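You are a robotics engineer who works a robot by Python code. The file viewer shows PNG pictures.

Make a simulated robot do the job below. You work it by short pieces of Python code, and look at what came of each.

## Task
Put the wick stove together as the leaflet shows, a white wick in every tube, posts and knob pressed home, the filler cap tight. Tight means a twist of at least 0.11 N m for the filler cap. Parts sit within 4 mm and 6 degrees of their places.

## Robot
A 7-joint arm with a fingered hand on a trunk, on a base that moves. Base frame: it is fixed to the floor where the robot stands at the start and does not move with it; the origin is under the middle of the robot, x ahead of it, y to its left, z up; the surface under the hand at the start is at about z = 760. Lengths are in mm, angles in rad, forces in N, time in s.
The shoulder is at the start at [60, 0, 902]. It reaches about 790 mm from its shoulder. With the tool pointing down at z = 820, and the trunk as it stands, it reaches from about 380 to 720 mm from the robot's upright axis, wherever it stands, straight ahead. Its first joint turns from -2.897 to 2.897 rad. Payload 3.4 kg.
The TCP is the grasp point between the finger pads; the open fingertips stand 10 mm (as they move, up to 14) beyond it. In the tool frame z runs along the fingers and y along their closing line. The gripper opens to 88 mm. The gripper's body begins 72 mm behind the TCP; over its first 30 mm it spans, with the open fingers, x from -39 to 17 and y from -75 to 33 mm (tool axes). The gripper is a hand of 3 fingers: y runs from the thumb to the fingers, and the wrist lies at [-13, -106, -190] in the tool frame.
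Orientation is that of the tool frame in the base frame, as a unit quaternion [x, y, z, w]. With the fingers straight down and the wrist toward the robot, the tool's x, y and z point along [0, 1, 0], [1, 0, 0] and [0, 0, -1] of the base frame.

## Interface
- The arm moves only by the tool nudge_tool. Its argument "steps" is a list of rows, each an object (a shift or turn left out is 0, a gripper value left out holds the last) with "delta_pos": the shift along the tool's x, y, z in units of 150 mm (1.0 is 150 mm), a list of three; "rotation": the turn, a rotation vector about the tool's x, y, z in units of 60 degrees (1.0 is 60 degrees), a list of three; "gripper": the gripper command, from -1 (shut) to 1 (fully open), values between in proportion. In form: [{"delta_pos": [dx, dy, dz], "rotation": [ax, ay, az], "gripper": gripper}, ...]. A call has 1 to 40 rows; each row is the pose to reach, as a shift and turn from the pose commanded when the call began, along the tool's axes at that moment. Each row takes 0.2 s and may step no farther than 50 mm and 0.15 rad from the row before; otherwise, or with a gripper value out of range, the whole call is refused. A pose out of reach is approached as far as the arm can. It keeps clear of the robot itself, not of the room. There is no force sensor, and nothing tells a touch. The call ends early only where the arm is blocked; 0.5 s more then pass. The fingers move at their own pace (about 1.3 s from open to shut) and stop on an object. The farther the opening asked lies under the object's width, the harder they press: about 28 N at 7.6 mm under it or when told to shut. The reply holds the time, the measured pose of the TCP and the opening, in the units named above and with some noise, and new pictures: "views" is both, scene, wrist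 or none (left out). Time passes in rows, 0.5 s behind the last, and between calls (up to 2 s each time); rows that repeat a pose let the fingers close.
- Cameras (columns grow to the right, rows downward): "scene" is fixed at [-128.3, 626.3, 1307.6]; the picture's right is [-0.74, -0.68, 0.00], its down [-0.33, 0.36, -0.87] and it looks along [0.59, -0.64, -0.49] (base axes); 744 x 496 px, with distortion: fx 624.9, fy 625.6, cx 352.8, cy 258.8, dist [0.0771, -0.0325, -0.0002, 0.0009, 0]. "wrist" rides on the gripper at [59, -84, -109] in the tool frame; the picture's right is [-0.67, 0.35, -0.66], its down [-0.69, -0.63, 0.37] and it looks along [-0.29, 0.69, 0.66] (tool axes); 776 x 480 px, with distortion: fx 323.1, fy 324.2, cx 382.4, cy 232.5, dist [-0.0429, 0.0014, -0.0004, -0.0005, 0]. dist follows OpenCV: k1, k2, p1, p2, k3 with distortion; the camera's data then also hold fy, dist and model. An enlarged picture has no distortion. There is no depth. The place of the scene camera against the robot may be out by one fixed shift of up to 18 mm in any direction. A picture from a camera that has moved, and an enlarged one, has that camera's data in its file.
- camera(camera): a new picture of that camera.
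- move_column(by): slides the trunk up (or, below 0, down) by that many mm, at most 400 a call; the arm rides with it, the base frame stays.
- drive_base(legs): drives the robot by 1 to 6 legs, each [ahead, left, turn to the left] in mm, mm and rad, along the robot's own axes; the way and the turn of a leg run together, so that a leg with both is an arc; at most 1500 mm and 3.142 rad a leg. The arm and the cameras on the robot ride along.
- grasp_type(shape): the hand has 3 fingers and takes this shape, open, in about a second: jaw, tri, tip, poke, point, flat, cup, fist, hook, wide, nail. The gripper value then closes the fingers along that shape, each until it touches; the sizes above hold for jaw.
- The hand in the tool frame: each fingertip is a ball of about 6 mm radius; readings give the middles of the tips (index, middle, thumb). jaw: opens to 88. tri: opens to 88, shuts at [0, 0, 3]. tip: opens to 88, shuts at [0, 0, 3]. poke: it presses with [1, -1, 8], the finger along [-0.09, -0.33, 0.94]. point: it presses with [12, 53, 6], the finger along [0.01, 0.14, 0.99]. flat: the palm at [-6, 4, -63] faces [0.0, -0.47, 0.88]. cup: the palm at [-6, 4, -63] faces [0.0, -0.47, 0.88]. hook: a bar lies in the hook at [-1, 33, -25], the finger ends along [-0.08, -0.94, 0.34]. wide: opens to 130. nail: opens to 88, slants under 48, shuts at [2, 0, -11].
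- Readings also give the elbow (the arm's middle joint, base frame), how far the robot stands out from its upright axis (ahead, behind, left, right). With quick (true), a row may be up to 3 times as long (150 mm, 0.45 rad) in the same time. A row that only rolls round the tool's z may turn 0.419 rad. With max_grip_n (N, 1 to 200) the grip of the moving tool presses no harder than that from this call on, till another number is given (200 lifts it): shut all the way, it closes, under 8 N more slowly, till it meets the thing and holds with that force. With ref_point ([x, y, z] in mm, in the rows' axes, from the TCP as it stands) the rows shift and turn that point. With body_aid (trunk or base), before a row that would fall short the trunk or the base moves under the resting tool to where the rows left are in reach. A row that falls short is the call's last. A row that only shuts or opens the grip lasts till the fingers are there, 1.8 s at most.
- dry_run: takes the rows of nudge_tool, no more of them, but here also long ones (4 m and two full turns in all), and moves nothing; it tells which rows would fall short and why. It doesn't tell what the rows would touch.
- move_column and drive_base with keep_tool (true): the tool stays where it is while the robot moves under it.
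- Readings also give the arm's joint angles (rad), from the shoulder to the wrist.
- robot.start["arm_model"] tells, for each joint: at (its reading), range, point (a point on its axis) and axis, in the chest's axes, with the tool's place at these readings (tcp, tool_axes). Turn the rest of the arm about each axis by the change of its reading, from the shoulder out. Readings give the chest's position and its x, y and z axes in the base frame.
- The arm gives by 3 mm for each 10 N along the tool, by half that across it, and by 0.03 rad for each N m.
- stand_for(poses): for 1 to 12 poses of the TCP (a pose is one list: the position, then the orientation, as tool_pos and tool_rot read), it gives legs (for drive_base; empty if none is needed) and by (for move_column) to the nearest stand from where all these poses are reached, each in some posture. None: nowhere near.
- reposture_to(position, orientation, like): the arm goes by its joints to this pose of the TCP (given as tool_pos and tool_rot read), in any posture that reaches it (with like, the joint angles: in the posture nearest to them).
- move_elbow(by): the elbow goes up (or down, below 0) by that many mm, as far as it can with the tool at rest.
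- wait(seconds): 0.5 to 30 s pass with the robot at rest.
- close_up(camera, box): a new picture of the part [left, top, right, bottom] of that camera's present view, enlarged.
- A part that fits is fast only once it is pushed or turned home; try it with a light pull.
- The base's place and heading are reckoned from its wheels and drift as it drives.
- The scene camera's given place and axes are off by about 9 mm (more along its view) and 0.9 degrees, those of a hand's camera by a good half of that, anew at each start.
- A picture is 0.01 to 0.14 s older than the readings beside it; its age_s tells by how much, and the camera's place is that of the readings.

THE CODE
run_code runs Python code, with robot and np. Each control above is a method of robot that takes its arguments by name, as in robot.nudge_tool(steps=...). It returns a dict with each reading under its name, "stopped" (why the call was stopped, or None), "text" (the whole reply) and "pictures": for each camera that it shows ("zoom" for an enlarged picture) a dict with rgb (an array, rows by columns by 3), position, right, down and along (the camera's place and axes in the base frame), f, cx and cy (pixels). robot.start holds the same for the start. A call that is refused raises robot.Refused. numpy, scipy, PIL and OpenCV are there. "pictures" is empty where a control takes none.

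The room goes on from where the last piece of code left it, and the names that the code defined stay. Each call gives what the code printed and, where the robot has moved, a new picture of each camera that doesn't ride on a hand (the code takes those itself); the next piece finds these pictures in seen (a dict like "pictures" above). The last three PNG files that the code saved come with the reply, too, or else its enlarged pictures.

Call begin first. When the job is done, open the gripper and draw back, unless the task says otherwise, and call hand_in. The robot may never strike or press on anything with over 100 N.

Request:
begin()

```text
The code runs in /workdir/runs/start0.
t: 0.0
tool_pos: [392.3, -93.3, 1087.4]
tool_rot: [0.708, 0.707, 0.0, -0.001]
width: 87.4
shape: jaw
fingertips: [[4.4, 49.1, 2.4], [-9.2, 49.5, 3.3], [0.1, -50.3, 0.7]]
joint angles: [0.267, -0.288, -0.122, 1.59, 0.211, 1.239, -0.403]
elbow: [18.8, 5.3, 1161.7]
trunk travel left (down, up): [-375.0, 215.0]
robot x, y, heading: [-2.1, -1.2, -0.001]
stands out: [456.0, 245.0, 239.0, 236.0]
chest position: [-1.6, -0.1, 902.0]
chest axes: [[1.0, 0.0, 0.0007], [0.0, 1.0, -0.0004], [-0.0007, 0.0004, 1.0]]
at 0 s; pictures: scene
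```

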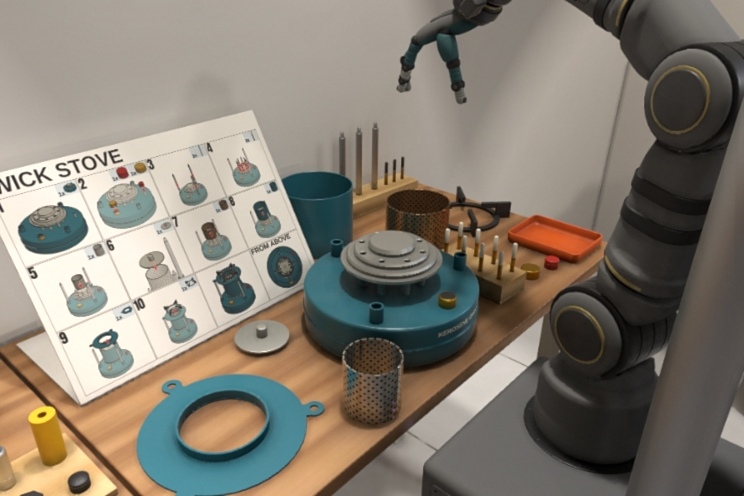

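```python
from PIL import Image
import json
print({k:v for k,v in robot.start.items() if k not in ('pictures',)})
def save(p,name):
    Image.fromarray(p['rgb']).save(name)
r=robot.close_up(camera='scene',box=[0,100,170,260]); save(r['pictures']['zoom'],'a.png')
print(r['text'])
print({k:v for k,v in r['pictures']['zoom'].items() if k!='rgb'}, r['pictures']['zoom']['rgb'].shape)
r=robot.close_up(camera='scene',box=[130,100,300,260]); save(r['pictures']['zoom'],'b.png')
r=robot.camera(camera='wrist'); save(r['pictures']['wrist'],'c.png')
print({k:v for k,v in r['pictures']['wrist'].items() if k!='rgb'})
```

```text
{'stopped': None, 'text': 't: 0.0\ntool_pos: [392.3, -93.3, 1087.4]\ntool_rot: [0.708, 0.707, 0.0, -0.001]\nwidth: 87.4\nshape: jaw\nfingertips: [[4.4, 49.1, 2.4], [-9.2, 49.5, 3.3], [0.1, -50.3, 0.7]]\njoint angles: [0.267, -0.288, -0.122, 1.59, 0.211, 1.239, -0.403]\nelbow: [18.8, 5.3, 1161.7]\ntrunk travel left (down, up): [-375.0, 215.0]\nrobot x, y, heading: [-2.1, -1.2, -0.001]\nstands out: [456.0, 245.0, 239.0, 236.0]\nchest position: [-1.6, -0.1, 902.0]\nchest axes: [[1.0, 0.0, 0.0007], [0.0, 1.0, -0.0004], [-0.0007, 0.0004, 1.0]]', 't': 0.0, 'tool_pos': [392.3, -93.3, 1087.4], 'tool_rot': [0.708, 0.707, 0.0, -0.001], 'width': 87.4, 'shape': 'jaw', 'fingertips': [[4.4, 49.1, 2.4], [-9.2, 49.5, 3.3], [0.1, -50.3, 0.7]], 'joint angles': [0.267, -0.288, -0.122, 1.59, 0.211, 1.239, -0.403], 'elbow': [18.8, 5.3, 1161.7], 'trunk travel left (down, up)': [-375.0, 215.0], 'robot x, y, heading': [-2.1, -1.2, -0.001], 'stands out': [456.0, 245.0, 239.0, 236.0], 'chest position': [-1.6, -0.1, 902.0], 'chest axes': [[1.0, 0.0, 0.0007], [0.0, 1.0, -0.0004], [-0.0007, 0.0004, 1.0]], 'arm_model': {'at': [0.26738, -0.28885, -0.12217, 1.59069, 0.21101, 1.23918, -0.40265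], 'range': [[-2.86234, 2.86234], [-1.46608, 2.05949], [-2.56563, 2.56563], [0.03491, 2.56563], [-2.86234, 2.86234], [-2.00713, 2.00713], [-3.00197, 3.00197]], 'point': [[60.5, -0.3, -153.2], [60.6, -0.4, 0.3], [39.2, 5.5, 75.2], [19.6, 6.5, 259.6], [99.4, -28.0, 318.8], [287.5, -106.3, 374.3], [329.6, -106.3, 318.4]], 'axis': [[-0.0007, 0.0004, -1.0], [0.2641, 0.9645, 0.0002], [-0.274, 0.0748, 0.9588], [0.3749, 0.9264, 0.0349], [0.8909, -0.3704, 0.2628], [0.3129, 0.92, 0.236], [0.6013, 0.0005, -0.799]], 'slides': [False, False, False, False, False, False, False], 'tcp': [393.3, -93.5, 184.4], 'tool_axes': [[-0.0002, 1.0, 0.0005], [1.0, 0.0002, -0.0006], [-0.0006, 0.0005, -1.0]]}}
3.16 times; it has an f, cx and cy of its own
{'position': array([-128.3,  626.3, 1307.6]), 'right': array([-0.7375, -0.6753,  0.    ]), 'down': array([-0.3313,  0.3618, -0.8714]), 'along': array([ 0.5885, -0.6427, -0.4905]), 'f': 1975.4, 'cx': 1205.1, 'cy': 496.2, 'age_s': 0.098} (500, 744, 3)
{'position': array([ 308. ,  -34.3, 1195.6]), 'right': array([ 0.349 , -0.6707,  0.6546]), 'down': array([-0.6288, -0.6855, -0.367 ]), 'along': array([ 0.6948, -0.2835, -0.661 ]), 'f': 323.1, 'cx': 382.4, 'cy': 232.5, 'fy': 324.2, 'dist': array([-0.0429,  0.0014, -0.0004, -0.0005,  0.    ]), 'model': 'radial', 'age_s': 0.102}
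at 0 s; pictures: a.png, b.png, c.png
```

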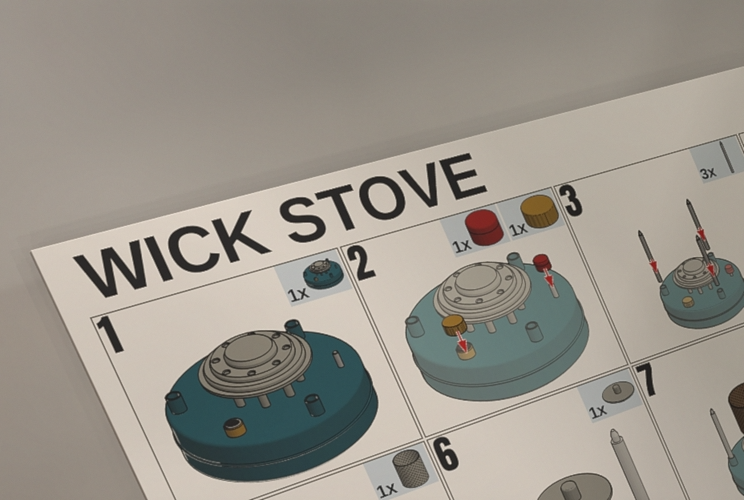

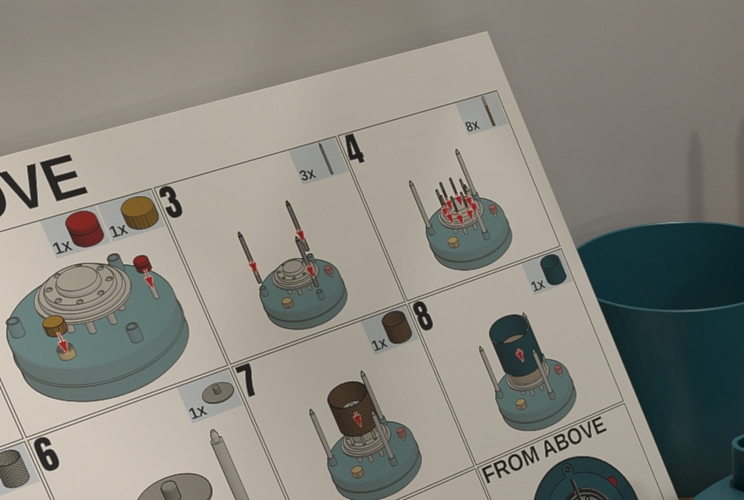

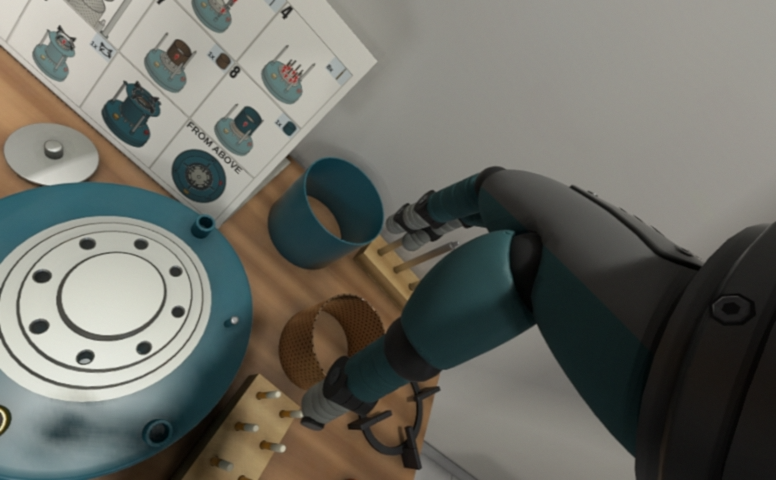

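```python
def zoom(cam,box,name):
    r=robot.close_up(camera=cam,box=box); p=r['pictures']['zoom']; save(p,name); return p
zoom('scene',[20,230,160,330],'a.png')
zoom('scene',[50,290,200,400],'b.png')
zoom('scene',[190,225,320,325],'c.png')
```

```text
at 0 s; pictures: a.png, b.png, c.png
```

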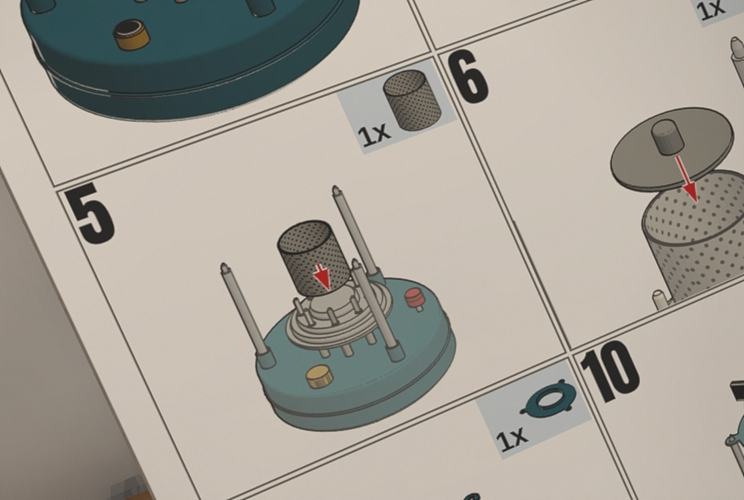

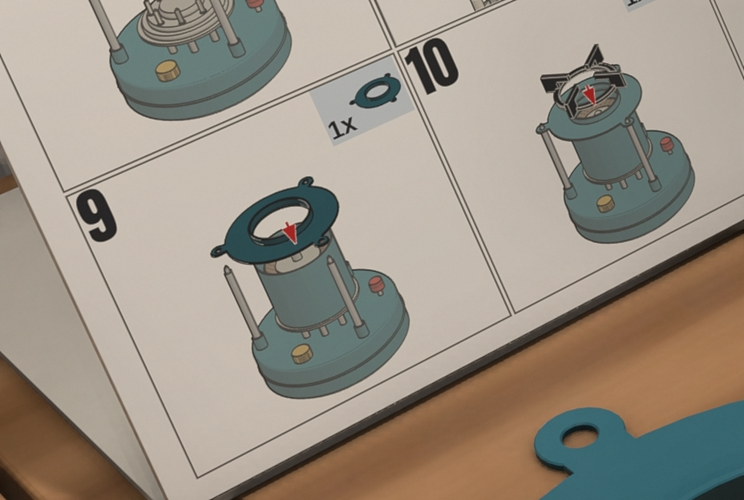

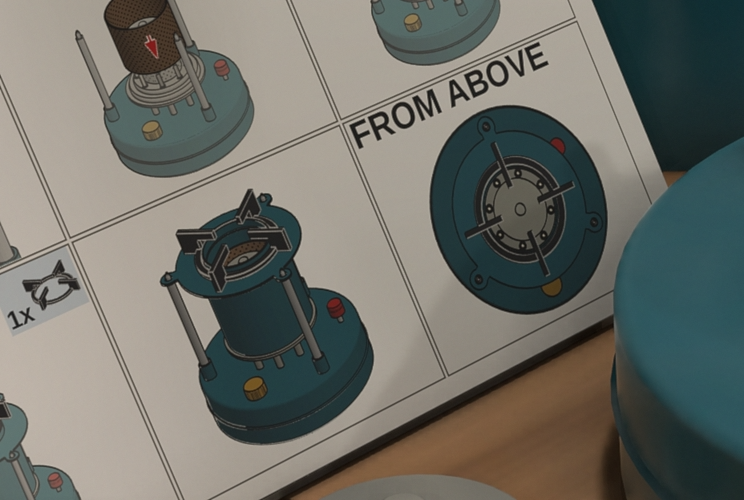

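```python
zoom('scene',[290,200,500,370],'a.png')
zoom('scene',[420,170,620,310],'b.png')
zoom('scene',[270,110,470,250],'c.png')
```

```text
at 0 s; pictures: a.png, b.png, c.png
```

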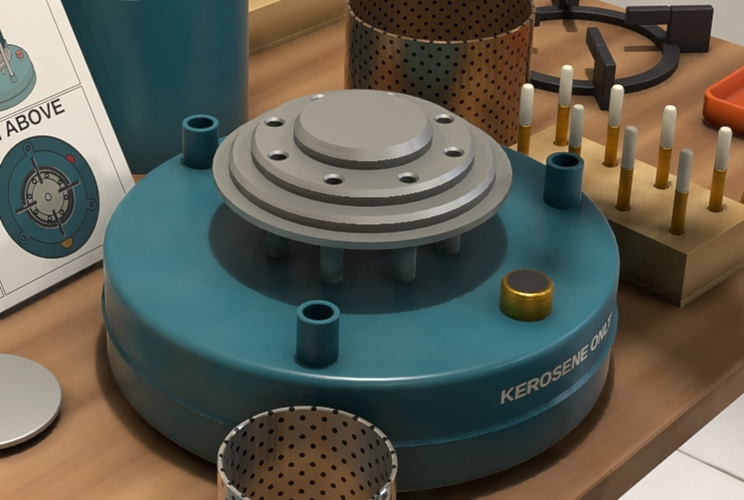

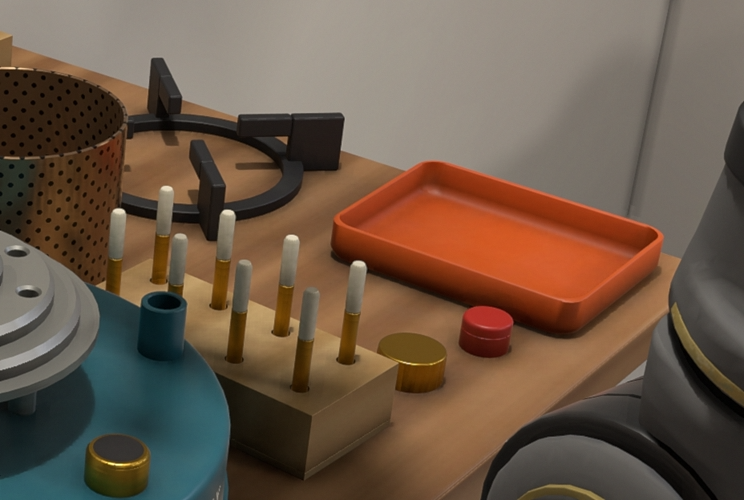

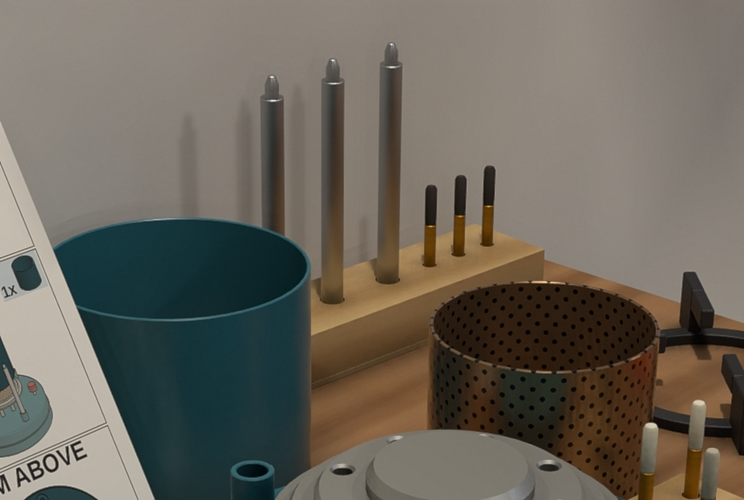

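```python
zoom('scene',[80,155,180,235],'a.png')
zoom('scene',[160,125,280,210],'b.png')
zoom('scene',[100,210,220,300],'c.png')
```

```text
at 0 s; pictures: a.png, b.png, c.png
```

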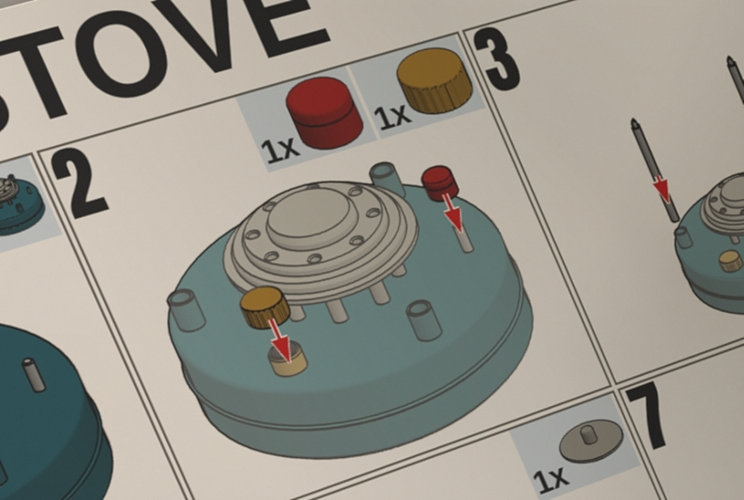

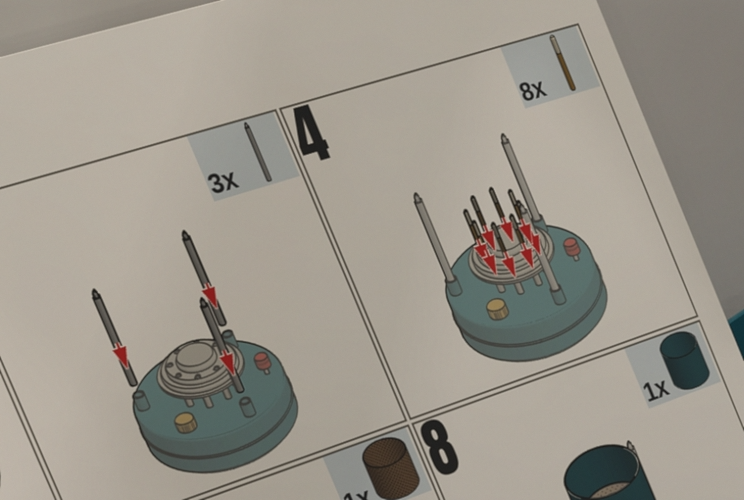

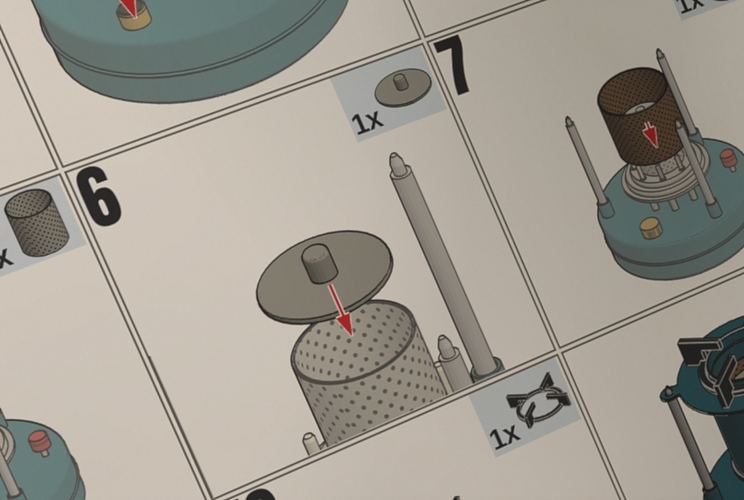

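```python
zoom('scene',[130,285,250,365],'a.png')
zoom('scene',[120,310,420,496],'b.png')
zoom('wrist',[0,0,330,230],'c.png')
```

```text
at 0 s; pictures: a.png, b.png, c.png
```

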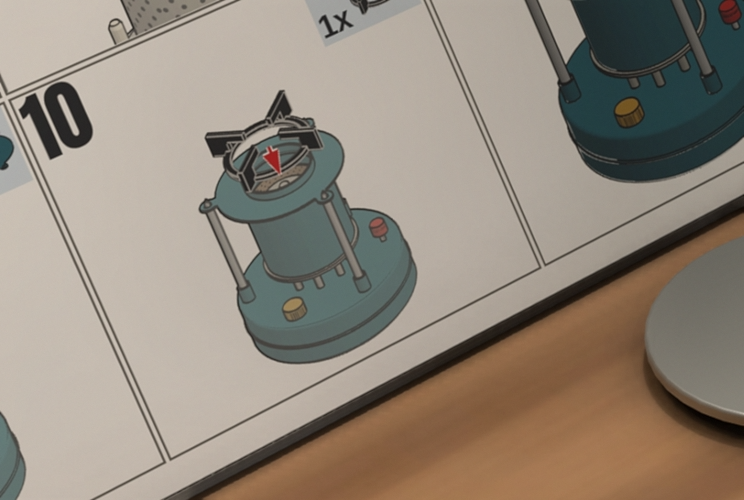

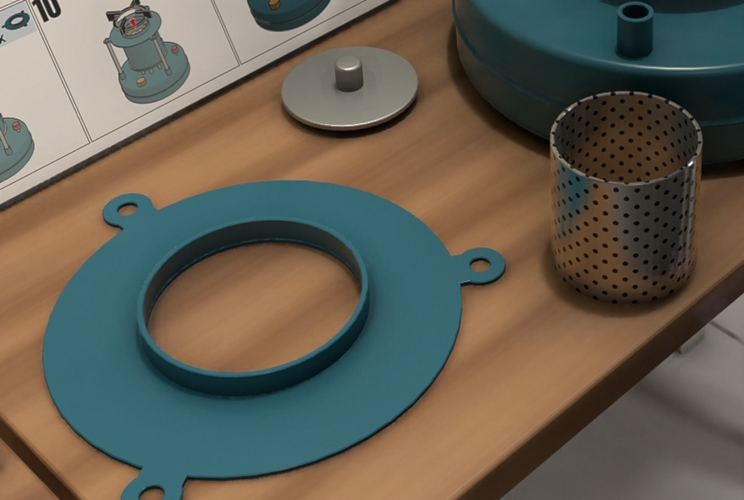

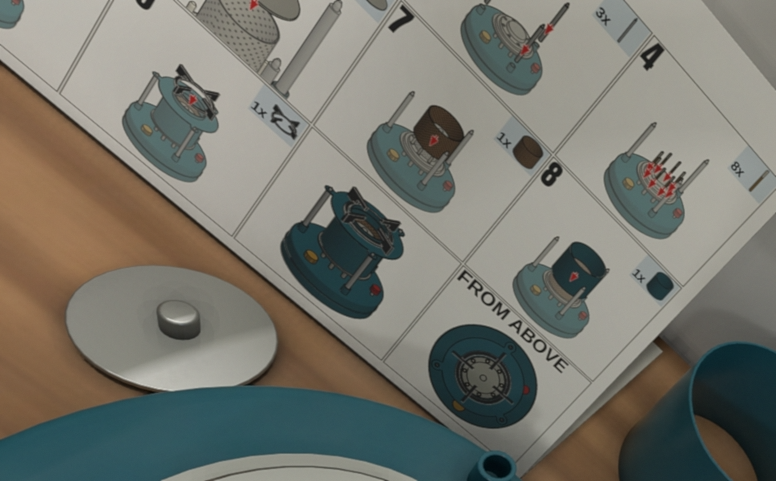

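```python
import cv2
from scipy.spatial.transform import Rotation as Rot
from scipy.optimize import least_squares
np.set_printoptions(precision=2,suppress=True,linewidth=150)
def KD(p):
    K=np.array([[p['f'],0,p['cx']],[0,p.get('fy',p['f']),p['cy']],[0,0,1.]])
    D=np.array(p.get('dist',np.zeros(5)),float)
    return K,D
def camR(p):
    R=np.array([p['right'],p['down'],p['along']],float).T
    U,S,Vt=np.linalg.svd(R); return U@Vt
def ray(p,uv):
    K,D=KD(p)
    n=cv2.undistortPoints(np.array(uv,float).reshape(1,1,2),K,D).ravel()
    d=camR(p)@np.array([n[0],n[1],1.]); return np.array(p['position'],float),d/np.linalg.norm(d)
def proj(p,X):
    K,D=KD(p); X=np.atleast_2d(np.array(X,float))
    Xc=(X-p['position'])@camR(p)
    return cv2.projectPoints(Xc,np.zeros(3),np.zeros(3),K,D)[0].reshape(-1,2)
def onz(p,uv,z):
    o,d=ray(p,uv); return o+d*(z-o[2])/d[2]
def tri(obs):
    A=np.zeros((3,3));b=np.zeros(3);rs=[]
    for p,uv in obs:
        o,d=ray(p,uv);M=np.eye(3)-np.outer(d,d);A+=M;b+=M@o;rs.append((o,M))
    X=np.linalg.solve(A,b); return X,[round(float(np.linalg.norm(M@(X-o))),2) for o,M in rs]
S0=robot.camera(camera='scene')['pictures']['scene']
rw=robot.camera(camera='wrist'); W0=rw['pictures']['wrist']
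print(rw.keys())
for n,a,b in [('sock far',(337,243),(204,222)),('sock right',(460,255),(157,431)),('lid knob',(262,326),(53,146)),('center top',(391,241),(111,293)),('shell',(314,184),(344,200))]:
    print(n,tri([(S0,a),(W0,b)]))
```

```text
dict_keys(['stopped', 'text', 'taken', 'pictures'])
sock far (array([481.78,   2.6 , 847.82]), [4.42, 4.42])
sock right (array([316.05, -95.78, 845.56]), [2.95, 2.95])
lid knob (array([469.21, 170.4 , 781.52]), [2.24, 2.24])
center top (array([369.93,   3.7 , 889.71]), [1.97, 1.97])
shell (array([631.1 , -96.57, 875.08]), [2.97, 2.97])
at 0 s; pictures: none, as the robot has not moved
```

```python
for n,uv,z in [('plate centre',(222,432),762),('plate lug',(314,408),762),('plate lug2',(172,386),762),('lid',(262,338),765),('inner sleeve base',(372,405),760),('cap',(531,268),772),('knob',(552,259),775),('tray',(555,243),762),('grate',(475,215),765),('edge1',(600,267),760),('edge2',(325,490),760),('corner',(423,185),760),('leaflet L',(80,403),760),('leaflet R',(302,290),760),('leaflet top',(252,111),990),('wickblock corner',(502,303),760),('filler',(447,296),838),('sock near',(376,305),846),('outer sleeve top',(418,200),835)]:
    print(n,onz(S0,uv,z))
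print(robot.dry_run.__doc__)
print([a for a in dir(robot) if not a.startswith('_')])
```

```text
plate centre [358.14 324.99 762.  ]
plate lug [306.2  223.45 762.  ]
plate lug2 [472.26 318.48 762.  ]
lid [462.17 175.39 765.  ]
inner sleeve base [257.79 168.93 760.  ]
cap [ 270.5 -255.6  772. ]
knob [ 257.13 -302.64  775.  ]
tray [ 290.92 -384.55  762.  ]
grate [ 462.49 -383.12  765.  ]
edge1 [ 194.6  -357.87  760.  ]
edge2 [209.79 301.32 760.  ]
corner [ 640.69 -447.73  760.  ]
leaflet L [532.35 411.42 760.  ]
leaflet R [519.73  41.98 760.  ]
leaflet top [743.42 -61.75 990.  ]
wickblock corner [ 258.75 -145.42  760.  ]
filler [268.28   0.35 838.  ]
sock near [318.18  93.   846.  ]
outer sleeve top [ 499.21 -237.29  835.  ]
None
['Refused', 'start']
at 0 s; pictures: none, as the robot has not moved
```

```python
R0=np.array([[0,1,0],[1,0,0],[0,0,-1.]]).T
def Rz(deg): return Rot.from_euler('z',deg,degrees=True).as_matrix()
def RY(yaw,pitch=0,roll=0):
    # yaw about base z; pitch about tool x; roll about tool y
    return Rz(yaw)@R0@Rot.from_euler('x',pitch,degrees=True).as_matrix()@Rot.from_euler('y',roll,degrees=True).as_matrix()
def rp(r): return np.array(r['tool_pos'],float),Rot.from_quat(r['tool_rot']).as_matrix()
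P=[];Q=[];J=[]
for i in range(8):
    r=robot.wait(seconds=0.5);P.append(r['tool_pos']);Q.append(r['tool_rot']);J.append(r['joint angles'])
print(np.array(P));np.set_printoptions(precision=4);print(np.array(Q));print(np.array(J))
print(r['text'])
for i in range(4):
    r=robot.camera(camera='wrist');p=r['pictures']['wrist'];print(p['position'],p['right'],p['along'],r['taken'])
np.set_printoptions(precision=2)
```

```text
[[ 392.2  -93.5 1087.3]
 [ 392.2  -93.5 1087.3]
 [ 392.2  -93.5 1087.3]
 [ 392.2  -93.5 1087.3]
 [ 392.2  -93.5 1087.3]
 [ 392.2  -93.6 1087.3]
 [ 392.2  -93.5 1087.3]
 [ 392.2  -93.5 1087.3]]
[[0.708 0.707 0.001 0.   ]
 [0.708 0.707 0.001 0.   ]
 [0.708 0.707 0.001 0.   ]
 [0.708 0.707 0.001 0.   ]
 [0.708 0.707 0.001 0.   ]
 [0.708 0.707 0.001 0.   ]
 [0.708 0.707 0.001 0.   ]
 [0.708 0.707 0.001 0.   ]]
[[ 0.267 -0.29  -0.122  1.592  0.211  1.239 -0.403]
 [ 0.267 -0.29  -0.122  1.592  0.211  1.237 -0.403]
 [ 0.267 -0.29  -0.122  1.592  0.211  1.237 -0.403]
 [ 0.267 -0.29  -0.122  1.592  0.211  1.237 -0.403]
 [ 0.267 -0.29  -0.122  1.592  0.211  1.237 -0.403]
 [ 0.267 -0.29  -0.122  1.592  0.211  1.237 -0.403]
 [ 0.267 -0.29  -0.122  1.592  0.211  1.237 -0.403]
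 [ 0.267 -0.29  -0.122  1.592  0.211  1.237 -0.403]]
t: 4.1
tool_pos: [392.2, -93.5, 1087.3]
tool_rot: [0.708, 0.707, 0.001, 0.0]
width: 87.4
shape: jaw
fingertips: [[4.4, 49.1, 2.4], [-9.2, 49.5, 3.3], [0.1, -50.3, 0.7]]
joint angles: [0.267, -0.29, -0.122, 1.592, 0.211, 1.237, -0.403]
elbow: [18.8, 5.3, 1161.7]
trunk travel left (down, up): [-375.0, 215.0]
robot x, y, heading: [-2.1, -1.2, -0.001]
stands out: [456.0, 245.0, 239.0, 236.0]
chest position: [-1.6, -0.1, 902.0]
chest axes: [[1.0, 0.0, 0.0007], [0.0, 1.0, -0.0004], [-0.0007, 0.0004, 1.0]]
[ 307.9  -34.5 1195.4] [ 0.3486 -0.6704  0.6551] [ 0.6952 -0.2837 -0.6604] 
[ 307.9  -34.5 1195.4] [ 0.3486 -0.6704  0.6551] [ 0.6952 -0.2837 -0.6604] 
[ 307.9  -34.5 1195.4] [ 0.3486 -0.6704  0.6551] [ 0.6952 -0.2837 -0.6604] 
[ 307.9  -34.5 1195.4] [ 0.3486 -0.6704  0.6551] [ 0.6952 -0.2837 -0.6604]
at 4 s; pictures: scene
```

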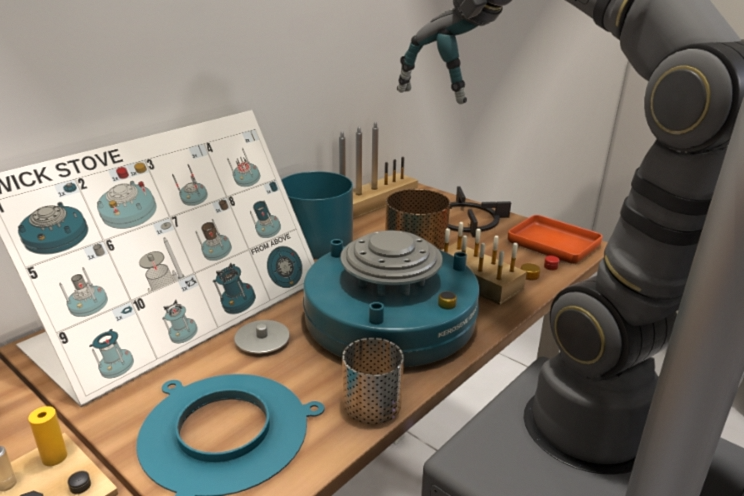

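```python
AM=robot.start['arm_model']
q0=np.array(AM['at']);QR=np.array(AM['range']);PT=np.array(AM['point']);AX=np.array(AM['axis']);AX/=np.linalg.norm(AX,axis=1)[:,None]
T0=np.array(AM['tcp']);TR0=np.array(AM['tool_axes']).T
def fk(q,full=False):
    R=np.eye(3);t=np.zeros(3);pts=[];axs=[]
    for i in range(7):
        pts.append(R@PT[i]+t);axs.append(R@AX[i])
        Ri=Rot.from_rotvec(AX[i]*(q[i]-q0[i])).as_matrix()
        t=t+R@(PT[i]-Ri@PT[i]);R=R@Ri
    if full: return R@T0+t,R@TR0,np.array(pts),np.array(axs)
    return R@T0+t,R@TR0
def ik(pos,R,chest,qs,marg=0.05):
    tgt=np.array(pos)-np.array(chest);q=np.array(qs,float)
    for it in range(80):
        p,Rr,pts,axs=fk(q,True)
        e=np.r_[(tgt-p)/300,Rot.from_matrix(R@Rr.T).as_rotvec()]
        if np.linalg.norm(e)<1e-3: return q,True
        J=np.r_[np.cross(axs,p-pts).T/300,axs.T]
        free=np.ones(7,bool)
        for k in range(3):
            Jf=J*free
            dq=Jf.T@np.linalg.solve(Jf@Jf.T+1e-3*np.eye(6),e)
            bad=((q+dq<QR[:,0]+marg)&(dq<0)|(q+dq>QR[:,1]-marg)&(dq>0))&free
            if not bad.any():break
            free&=~bad
        dq*=min(1,0.3/max(1e-9,np.abs(dq).max()))
        q=np.clip(q+dq,QR[:,0]+marg,QR[:,1]-marg)
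    return q,False
pts={'filler':(268,0,845),'knob':(257,-302,770),'stove':(370,0,900),'stoveHi':(370,0,1060),'post':(620,-270,900),'postHi':(620,-270,1000),'plate':(358,325,775),'inner':(258,169,820),'grate':(462,-383,780),'wick':(320,-190,820),'shell':(620,-100,860)}
for bx,cz in [(0,902),(0,1050),(-120,902),(-120,1050)]:
    print('base',bx,cz)
    for n,p in pts.items():
        s=''
        for yaw in range(-150,151,30):
            q,ok=ik(p,RY(yaw),(bx,0,cz),q0)
            s+='#' if ok else '.'
        print('  ',n.ljust(8),s)
```

```text
base 0 902
   filler   ##.......##
   knob     ##...###...
   stove    .####.#####
   stoveHi  ..#######..
   post     ...###.....
   postHi   ...........
   plate    ...########
   inner    .###.....##
   grate    .######....
   wick     ##....####.
   shell    ..######...
base 0 1050
   filler   #........#.
   knob     ....#####..
   stove    ###....###.
   stoveHi  .##########
   post     ..####.....
   postHi   ...###.....
   plate    ...##..####
   inner    .##........
   grate    .######....
   wick     .#....####.
   shell    ..######...
base -120 902
   filler   ####..#####
   knob     ########...
   stove    .#########.
   stoveHi  ...#####...
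   post     ...........
   postHi   ...........
   plate    ...#######.
   inner    .#####.####
   grate    ...##......
   wick     ##########.
   shell    ...........
base -120 1050
   filler   .##....###.
   knob     ########...
   stove    .##########
   stoveHi  .#########.
   post     ...........
   postHi   ...........
   plate    ....######.
   inner    ...##..###.
   grate    ...##......
   wick     ##########.
   shell    ...........
at 4 s; pictures: none, as the robot has not moved
```

```python
class St: pass
C=St(); r=robot.wait(seconds=0.5); C.pos,C.R=rp(r); C.last=r; C.grip=1.0
LOG=[]
def mkrows(path,step=35,rstep=0.12,ref=None):
    # path: list of (pos,R,grip,[step]) absolute
    rows=[];p,R=C.pos,C.R
    for it in path:
        p1,R1,g=it[:3]; st=it[3] if len(it)>3 else step
        p1=np.array(p1,float)
        rv=Rot.from_matrix(R.T@R1).as_rotvec()
        n=max(1,int(np.ceil(np.linalg.norm(p1-p)/st-1e-6)),int(np.ceil(np.linalg.norm(rv)/rstep-1e-6)))
        for k in range(1,n+1):
            rows.append((p+(p1-p)*k/n,R@Rot.from_rotvec(rv*k/n).as_matrix(),g))
        p,R=p1,R1
    return rows
def relrows(rows):
    out=[]
    for p,R,g in rows:
        d={'delta_pos':[float(x) for x in C.R.T@(p-C.pos)/150],'rotation':[float(x) for x in Rot.from_matrix(C.R.T@R).as_rotvec()/(np.pi/3)]}
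        if g is not None:d['gripper']=float(g)
        out.append(d)
    return out
def rel_ok(rows):
    k=0
    for p,R,g in rows[:40]:
        if np.linalg.norm(Rot.from_matrix(C.R.T@R).as_rotvec())>2.8:break
        k+=1
    return k
def run(path,step=35,rstep=0.12,views='none',verbose=True,**kw):
    rows=mkrows(path,step,rstep)
    while rows:
        k=rel_ok(rows);ch,rows=rows[:k],rows[k:]
        r=robot.nudge_tool(steps=relrows(ch),views=views if not rows else 'none',**kw)
        C.last=r;C.pos,C.R=ch[-1][0],ch[-1][1]
        for x in ch:
            if x[2] is not None:C.grip=x[2]
        mp,mR=rp(r)
        if r['stopped'] or np.linalg.norm(mp-C.pos)>15:
            print('STOPPED',r['stopped'],r['text']);C.pos,C.R=mp,mR
            raise RuntimeError('stopped')
    if verbose: show()
    return r
def show():
    r=C.last;mp,mR=rp(r)
    print('t',r['t'],'pos',mp,'err',mp-C.pos,'rot err(deg)',np.degrees(Rot.from_matrix(mR@C.R.T).as_rotvec()),'w',r['width'],'q',np.array(r['joint angles']),'chest',r['chest position'][2])
def go(pos=None,R=None,g=None,**kw):
    return run([(C.pos if pos is None else pos,C.R if R is None else R,g)],**kw)
def dry(path):
    rows=[];
    for it in path: rows.append((np.array(it[0],float),it[1],None))
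    return robot.dry_run(steps=relrows(rows))
def sync(r):
    C.last=r;C.pos,C.R=rp(r)
def wpic(name=None):
    p=robot.camera(camera='wrist')['pictures']['wrist']
    if name:save(p,name)
    return p
r=robot.move_column(by=120);print(r['text']);sync(r)
d=dry([((430,-40,1060),RY(0))]);print(d)
```

```text
t: 6.7
tool_pos: [391.6, -93.0, 1205.9]
tool_rot: [0.708, 0.707, 0.001, 0.0]
width: 87.5
shape: jaw
fingertips: [[4.4, 49.1, 2.4], [-9.2, 49.5, 3.3], [0.1, -50.3, 0.7]]
joint angles: [0.272, -0.286, -0.12, 1.585, 0.213, 1.243, -0.403]
elbow: [18.4, 8.2, 1282.3]
trunk travel left (down, up): [-495.0, 95.0]
robot x, y, heading: [-2.1, -1.2, -0.001]
stands out: [456.0, 245.0, 239.0, 236.0]
chest position: [-1.4, -0.1, 1019.4]
chest axes: [[1.0, 0.0, 0.0007], [0.0, 1.0, -0.0004], [-0.0007, 0.0004, 1.0]]
{'stopped': None, 'text': 'every row is in reach\nfingertips at the last pose, as now bent (base frame): [[480.0, -35.0, 1058.0], [481.0, -49.0, 1057.0], [381.0, -40.0, 1059.0]]', 'every row is in reach': '', 'fingertips at the last pose, as now bent (base frame)': [[480.0, -35.0, 1058.0], [481.0, -49.0, 1057.0], [381.0, -40.0, 1059.0]], 'pictures': {}}
at 7 s; pictures: scene
```

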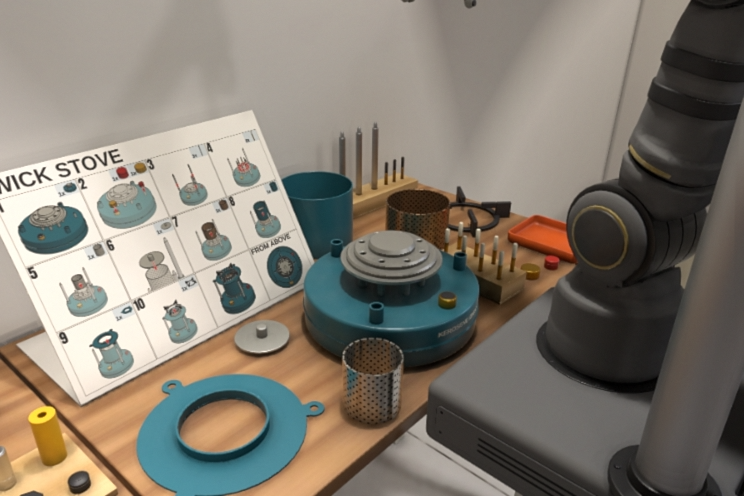

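```python
S1=seen['scene']
import copy
Sb=dict(S1);Sb['position']=S1['position']-np.array([0,0,117.4])
print(tri([(S0,(426,467)),(Sb,(431,389))]))
print(tri([(S0,(545,358)),(Sb,(560,280))]))
zoom('scene',[380,250,680,450],'a.png');wpic('b.png');
```

```text
(array([162.39, 182.82, 733.86]), [0.43, 0.43])
(array([124.47, -16.3 , 798.29]), [0.25, 0.25])
at 7 s; pictures: a.png, b.png
```

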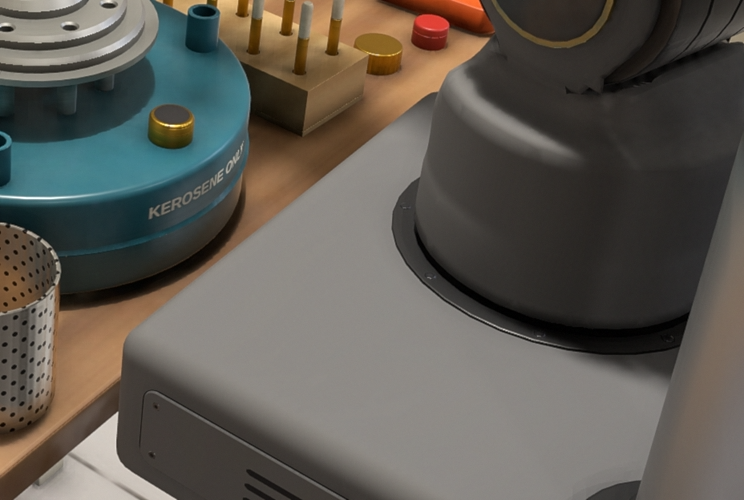

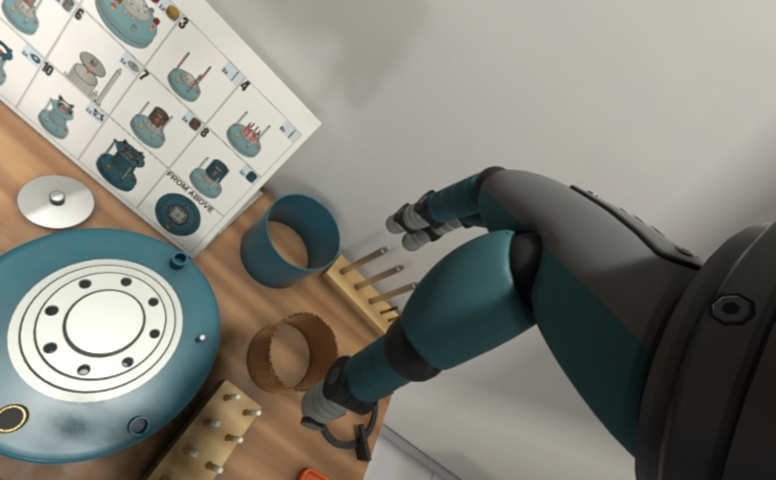

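```python
mp,mR=rp(C.last);p=wpic()
CP=mR.T@(p['position']-mp);CR=mR.T@camR(p)
print(CP,CR)
CP0=np.array([59,-84,-109.])
def lookpose(X,R,dist,uv=(250,220)):
    d=np.array([(uv[0]-382.4)/323.1,(uv[1]-232.5)/324.2,1]);d/=np.linalg.norm(d)
    return np.array(X)-R@(CP+CR@d*dist)
for yaw in (-60,-30,0,30,60,90): print(yaw,lookpose((370,0,880),RY(yaw),240))
tp=lookpose((370,0,880),RY(0),240)
print(dry([(tp,RY(0))])['text'])
go(tp,RY(0))
wpic('a.png');zoom('wrist',[130,130,370,310],'b.png');
```

```text
[  59.14  -83.23 -110.23] [[-0.67 -0.69 -0.29]
 [ 0.35 -0.63  0.69]
 [-0.66  0.36  0.66]]
-60 [293.81   7.4  972.93]
-30 [300.32 -31.69 972.93]
0 [325.5  -62.28 972.93]
30 [362.6  -76.19 972.93]
60 [401.69 -69.68 972.93]
90 [432.28 -44.5  972.93]
would fall short: row 1 (row 1: joint 4 at its end (1 is at the shoulder); short by 7.0 mm and 0.0 rad; the last pose is in reach with the trunk moved by -100.0 mm; with body_aid the robot looks for a place from which the rows are in reach)
fingertips at the last pose, as now bent (base frame): [[375.0, -58.0, 971.0], [376.0, -72.0, 970.0], [276.0, -63.0, 973.0]]
t 9.4 pos [327.5 -67.1 981.1] err [ 2.   -4.82  8.17] rot err(deg) [-0.08 -0.08 -0.08] w 87.5 q [ 0.26 -0.61 -0.15  2.56  0.28  0.61 -0.59] chest 1021.3
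at 9 s; pictures: scene, a.png, b.png
```

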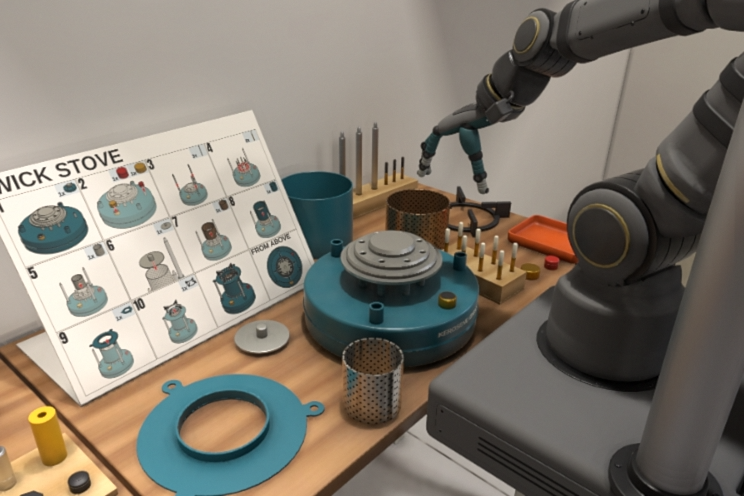

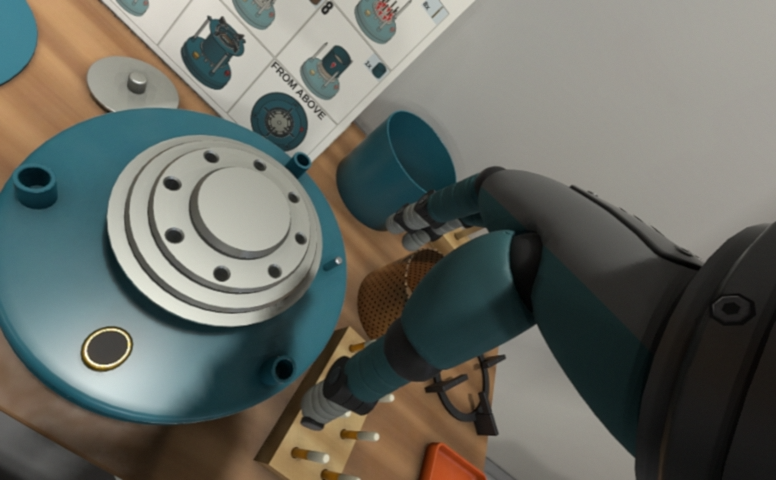

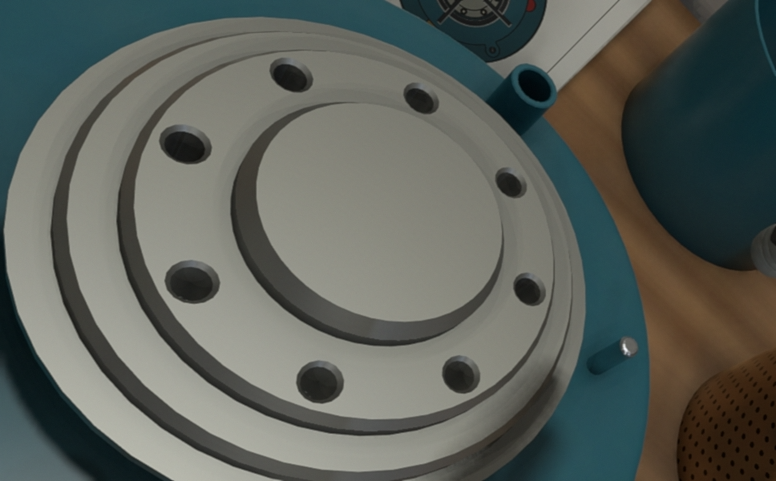

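```python
r=robot.drive_base(legs=[[-130,0,0]]);print(r['text']);sync(r)
r=robot.wait(seconds=1);sync(r);print(r['text'])
mp,mR=rp(C.last);p=wpic()
CP=mR.T@(p['position']-mp);CR=mR.T@camR(p)
print(CP,CR)
```

```text
t: 11.0
tool_pos: [194.1, -67.8, 982.5]
tool_rot: [0.708, 0.706, -0.001, -0.001]
width: 87.5
shape: jaw
fingertips: [[4.4, 49.1, 2.4], [-9.2, 49.5, 3.3], [0.1, -50.3, 0.7]]
joint angles: [0.264, -0.613, -0.147, 2.557, 0.276, 0.611, -0.588]
elbow: [-191.1, 29.9, 1256.3]
trunk travel left (down, up): [-496.0, 94.0]
robot x, y, heading: [-132.6, 0.5, -0.002]
stands out: [391.0, 259.0, 239.0, 239.0]
chest position: [-133.3, -0.3, 1022.4]
chest axes: [[1.0, -0.0015, 0.0011], [0.0015, 1.0, -0.0005], [-0.0011, 0.0005, 1.0]]
t: 12.0
tool_pos: [194.5, -67.8, 982.4]
tool_rot: [0.708, 0.706, -0.001, -0.001]
width: 87.5
shape: jaw
fingertips: [[4.4, 49.1, 2.4], [-9.2, 49.5, 3.3], [0.1, -50.3, 0.7]]
joint angles: [0.264, -0.613, -0.147, 2.557, 0.276, 0.611, -0.588]
elbow: [-191.1, 29.9, 1256.3]
trunk travel left (down, up): [-496.0, 94.0]
robot x, y, heading: [-132.5, 0.5, -0.002]
stands out: [392.0, 259.0, 239.0, 239.0]
chest position: [-133.0, -0.3, 1022.4]
chest axes: [[1.0, -0.0015, 0.0009], [0.0015, 1.0, -0.0005], [-0.0009, 0.0005, 1.0]]
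[  61.56  -83.48 -109.26] [[-0.67 -0.69 -0.29]
 [ 0.35 -0.63  0.69]
 [-0.66  0.36  0.66]]
at 12 s; pictures: scene
```

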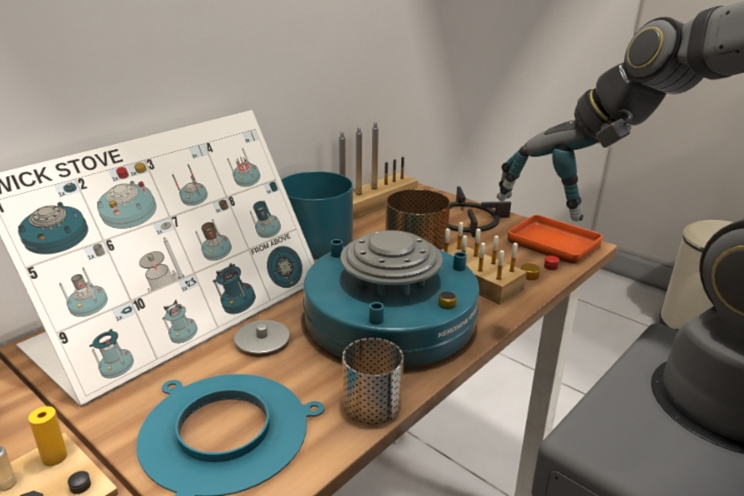

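```python
CPn=np.array([59,-84,-109.]);
CRn=np.array([[-0.67,0.35,-0.66],[-0.69,-0.63,0.37],[-0.29,0.69,0.66]]).T
print(np.array2string(CR,precision=4))
CP=CPn.copy()
def reach(path):
    d=dry(path); return d['text'].startswith('every row'),d['text']
def sgo(pos=None,R=None,g=None,**kw):
    pos=C.pos if pos is None else np.array(pos,float);R=C.R if R is None else R
    rows=mkrows([(pos,R,None)],60,0.3)
    ok,t=reach(rows)
    if not ok: print('NOT IN REACH',t);return None
    return go(pos,R,g,**kw)
def snap(box=None):
    r=robot.wait(seconds=0.5);C.last=r
    p=wpic() if box is None else robot.close_up(camera='wrist',box=box)['pictures']['zoom']
    p=dict(p);p['tp'],p['tR']=rp(r);p['r']={k:v for k,v in r.items() if k!='pictures'};return p
CAL=[]
def calshot(yaw,pitch,roll,dist,uv=(250,220),X=(370,0,880)):
    R=RY(yaw,pitch,roll);tp=lookpose(X,R,dist,uv)
    if tp[2]<935: print('low',tp);return
    if sgo(tp,R) is None:return
    p=snap();u=proj(p,X)[0];h=323*60/dist*1.15
    z=snap([int(max(0,u[0]-h*1.6)),int(max(0,u[1]-h)),int(u[0]+h*1.6),int(min(480,u[1]+h))])
    CAL.append((p,z));print('   CP',p['tR'].T@(p['position']-p['tp']),np.degrees(Rot.from_matrix(camR(p)@(p['tR']@CR).T).as_rotvec()))
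go((300,-65,1000),RY(0))
for a in [(0,0,0,240),(30,0,0,220),(60,0,0,220),(90,0,0,220)]:calshot(*a)
save(CAL[-1][0],'a.png');save(CAL[-1][1],'b.png')
```

```text
[[-0.6684 -0.6868 -0.2856]
 [ 0.3496 -0.629   0.6943]
 [-0.6565  0.3642  0.6606]]
t 13.5 pos [300.4 -64.  997.9] err [ 0.4  1.  -2.1] rot err(deg) [ 0.    0.16 -0.  ] w 87.5 q [ 0.21 -0.2  -0.06  2.19  0.29  0.55 -0.48] chest 1022.4
t 14.4 pos [328.5 -59.7 973.2] err [ 2.18  2.57 -0.99] rot err(deg) [ 0.    0.16 -0.08] w 87.5 q [ 0.19 -0.07 -0.05  2.15  0.32  0.45 -0.48] chest 1021.7
   CP [  58.53  -84.04 -108.06] [ 0.08  0.08 -0.06]
t 17.0 pos [372.7 -69.2 957.5] err [0.32 1.01 0.24] rot err(deg) [ 0.26 -0.02 -0.  ] w 87.5 q [ 0.27  0.24 -0.09  1.83  0.76  0.78 -1.36] chest 1021.7
   CP [  57.83  -82.76 -111.1 ] [ 0.07  0.01 -0.22]
t 20.4 pos [407.4 -58.8 957.4] err [0.23 0.82 0.14] rot err(deg) [ 0.11 -0.03  0.09] w 87.5 q [ 0.33  0.54 -0.01  1.4   0.7   1.17 -1.67] chest 1021.7
   CP [  59.2   -83.29 -110.53] [-0.02  0.19 -0.11]
t 23.9 pos [433.6 -31.9 958.7] err [1.6  1.14 1.44] rot err(deg) [-0.11  0.   -0.23] w 87.5 q [ 0.29  0.89  0.07  0.83  0.57  1.59 -1.85] chest 1023.3
   CP [  59.76  -84.36 -109.63] [-0.16  0.08 -0.04]
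at 25 s; pictures: scene, a.png, b.png
```

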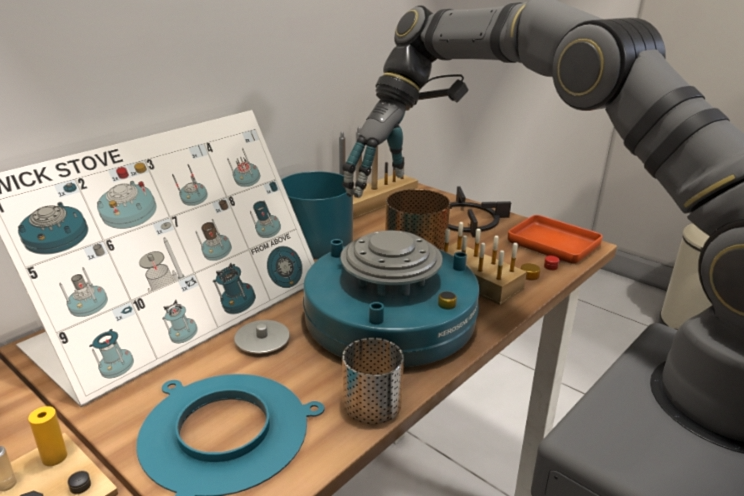

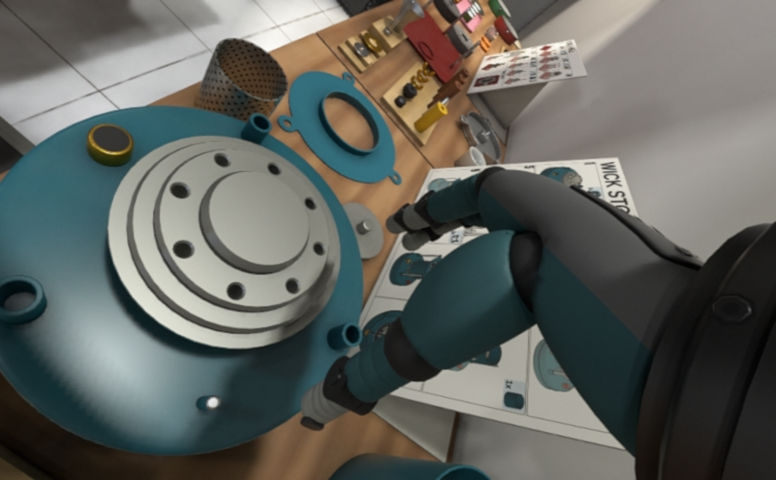

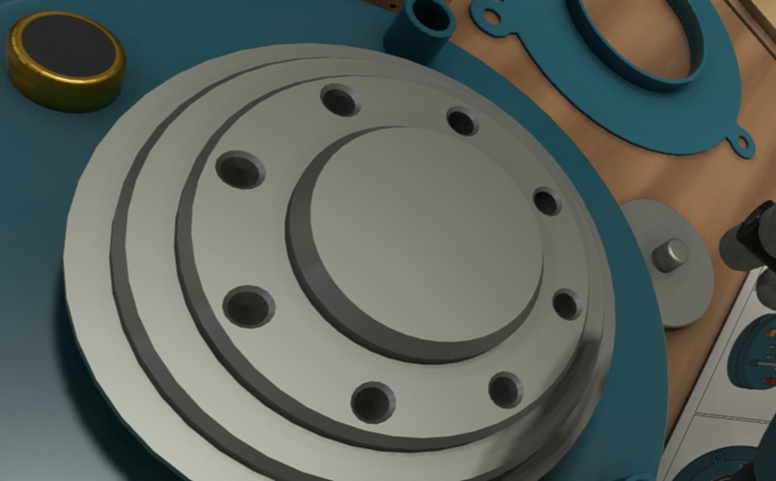

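```python
for a in [(70,-20,0,230),(45,-25,10,200,(280,200)),(20,-30,-10,200,(300,150)),(10,10,15,280,(300,170)),(-10,0,-15,260,(200,250)),(-30,0,0,220),(-55,0,0,220),(-40,-20,0,210,(330,150)),(0,-15,0,300,(180,300)),(0,0,0,220,(330,230))]:
    print(a);calshot(*a)
print(len(CAL))
def sheet(ims,name,cols=3,w=500):
    ims=[cv2.resize(i,(w,int(w*0.62)),interpolation=cv2.INTER_AREA) for i in ims]
    while len(ims)%cols:ims.append(np.zeros_like(ims[0]))
    Image.fromarray(np.vstack([np.hstack(ims[i:i+cols]) for i in range(0,len(ims),cols)])).save(name)
sheet([z['rgb'] for p,z in CAL],'a.png',4,400)
```

```text
(70, -20, 0, 230)
t 27.0 pos [405.1 -82.1 948.1] err [-0.93  0.58  0.67] rot err(deg) [-0.2   0.17  0.02] w 87.5 q [ 0.59  0.74  0.14  1.27  0.9   1.41 -1.99] chest 1023.3
   CP [  58.53  -84.34 -109.77] [ 0.   -0.11  0.01]
(45, -25, 10, 200, (280, 200))
low [380.24 -82.63 898.17]
(20, -30, -10, 200, (300, 150))
low [323.78 -84.98 885.6 ]
(10, 10, 15, 280, (300, 170))
t 30.6 pos [290.9 -98.1 971.4] err [-0.08  2.68 -0.01] rot err(deg) [ 0.22 -0.36 -0.12] w 87.5 q [ 0.46  0.08 -0.06  1.97  0.61  0.94 -0.92] chest 1023.0
   CP [  58.7   -84.04 -109.51] [ 0.13 -0.03 -0.22]
(-10, 0, -15, 260, (200, 250))
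t 33.5 pos [ 342.   -27.4 1022.6] err [-1.42  4.09 -0.14] rot err(deg) [-0.08  0.09  0.09] w 87.5 q [ 0.3  -0.08  0.37  2.   -0.53  0.69  0.48] chest 1023.0
   CP [  57.69  -83.31 -109.11] [ 0.18 -0.11 -0.18]
(-30, 0, 0, 220)
t 35.9 pos [307.8 -34.6 957.8] err [-2.58  2.57  0.54] rot err(deg) [-0.16  0.04 -0.1 ] w 87.5 q [ 0.36 -0.13  0.37  2.25 -0.59  0.51  0.99] chest 1023.0
   CP [  58.89  -82.66 -109.62] [ 0.03 -0.03  0.01]
(-55, 0, 0, 220)
t 38.3 pos [299.6  -7.1 956.6] err [-0.66  1.4  -0.66] rot err(deg) [-0.11 -0.03 -0.09] w 87.5 q [ 0.32 -0.02  0.55  2.15 -0.78  0.91  1.66] chest 1023.0
   CP [  59.53  -84.13 -110.34] [-0.12 -0.1  -0.09]
(-40, -20, 0, 210, (330, 150))
low [270.45   7.16 878.85]
(0, -15, 0, 300, (180, 300))
t 42.0 pos [ 320.3  -55.5 1051.2] err [-1.41  1.02 -0.49] rot err(deg) [-0.18 -0.11  0.14] w 87.5 q [-0.35 -0.39 -0.52  2.24 -0.05  0.34 -0.18] chest 1023.0
   CP [  60.    -83.84 -109.75] [ 0.06 -0.   -0.13]
(0, 0, 0, 220, (330, 230))
t 44.4 pos [317.2 -20.9 934.3] err [ 2.72  0.76 -2.65] rot err(deg) [ 0.08 -0.08 -0.16] w 87.5 q [-0.45 -0.08 -0.55  2.29  0.1   0.28 -0.2 ] chest 1023.0
   CP [  58.46  -85.04 -110.74] [-0.03 -0.03 -0.1 ]
11
at 45 s; pictures: scene, a.png
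```

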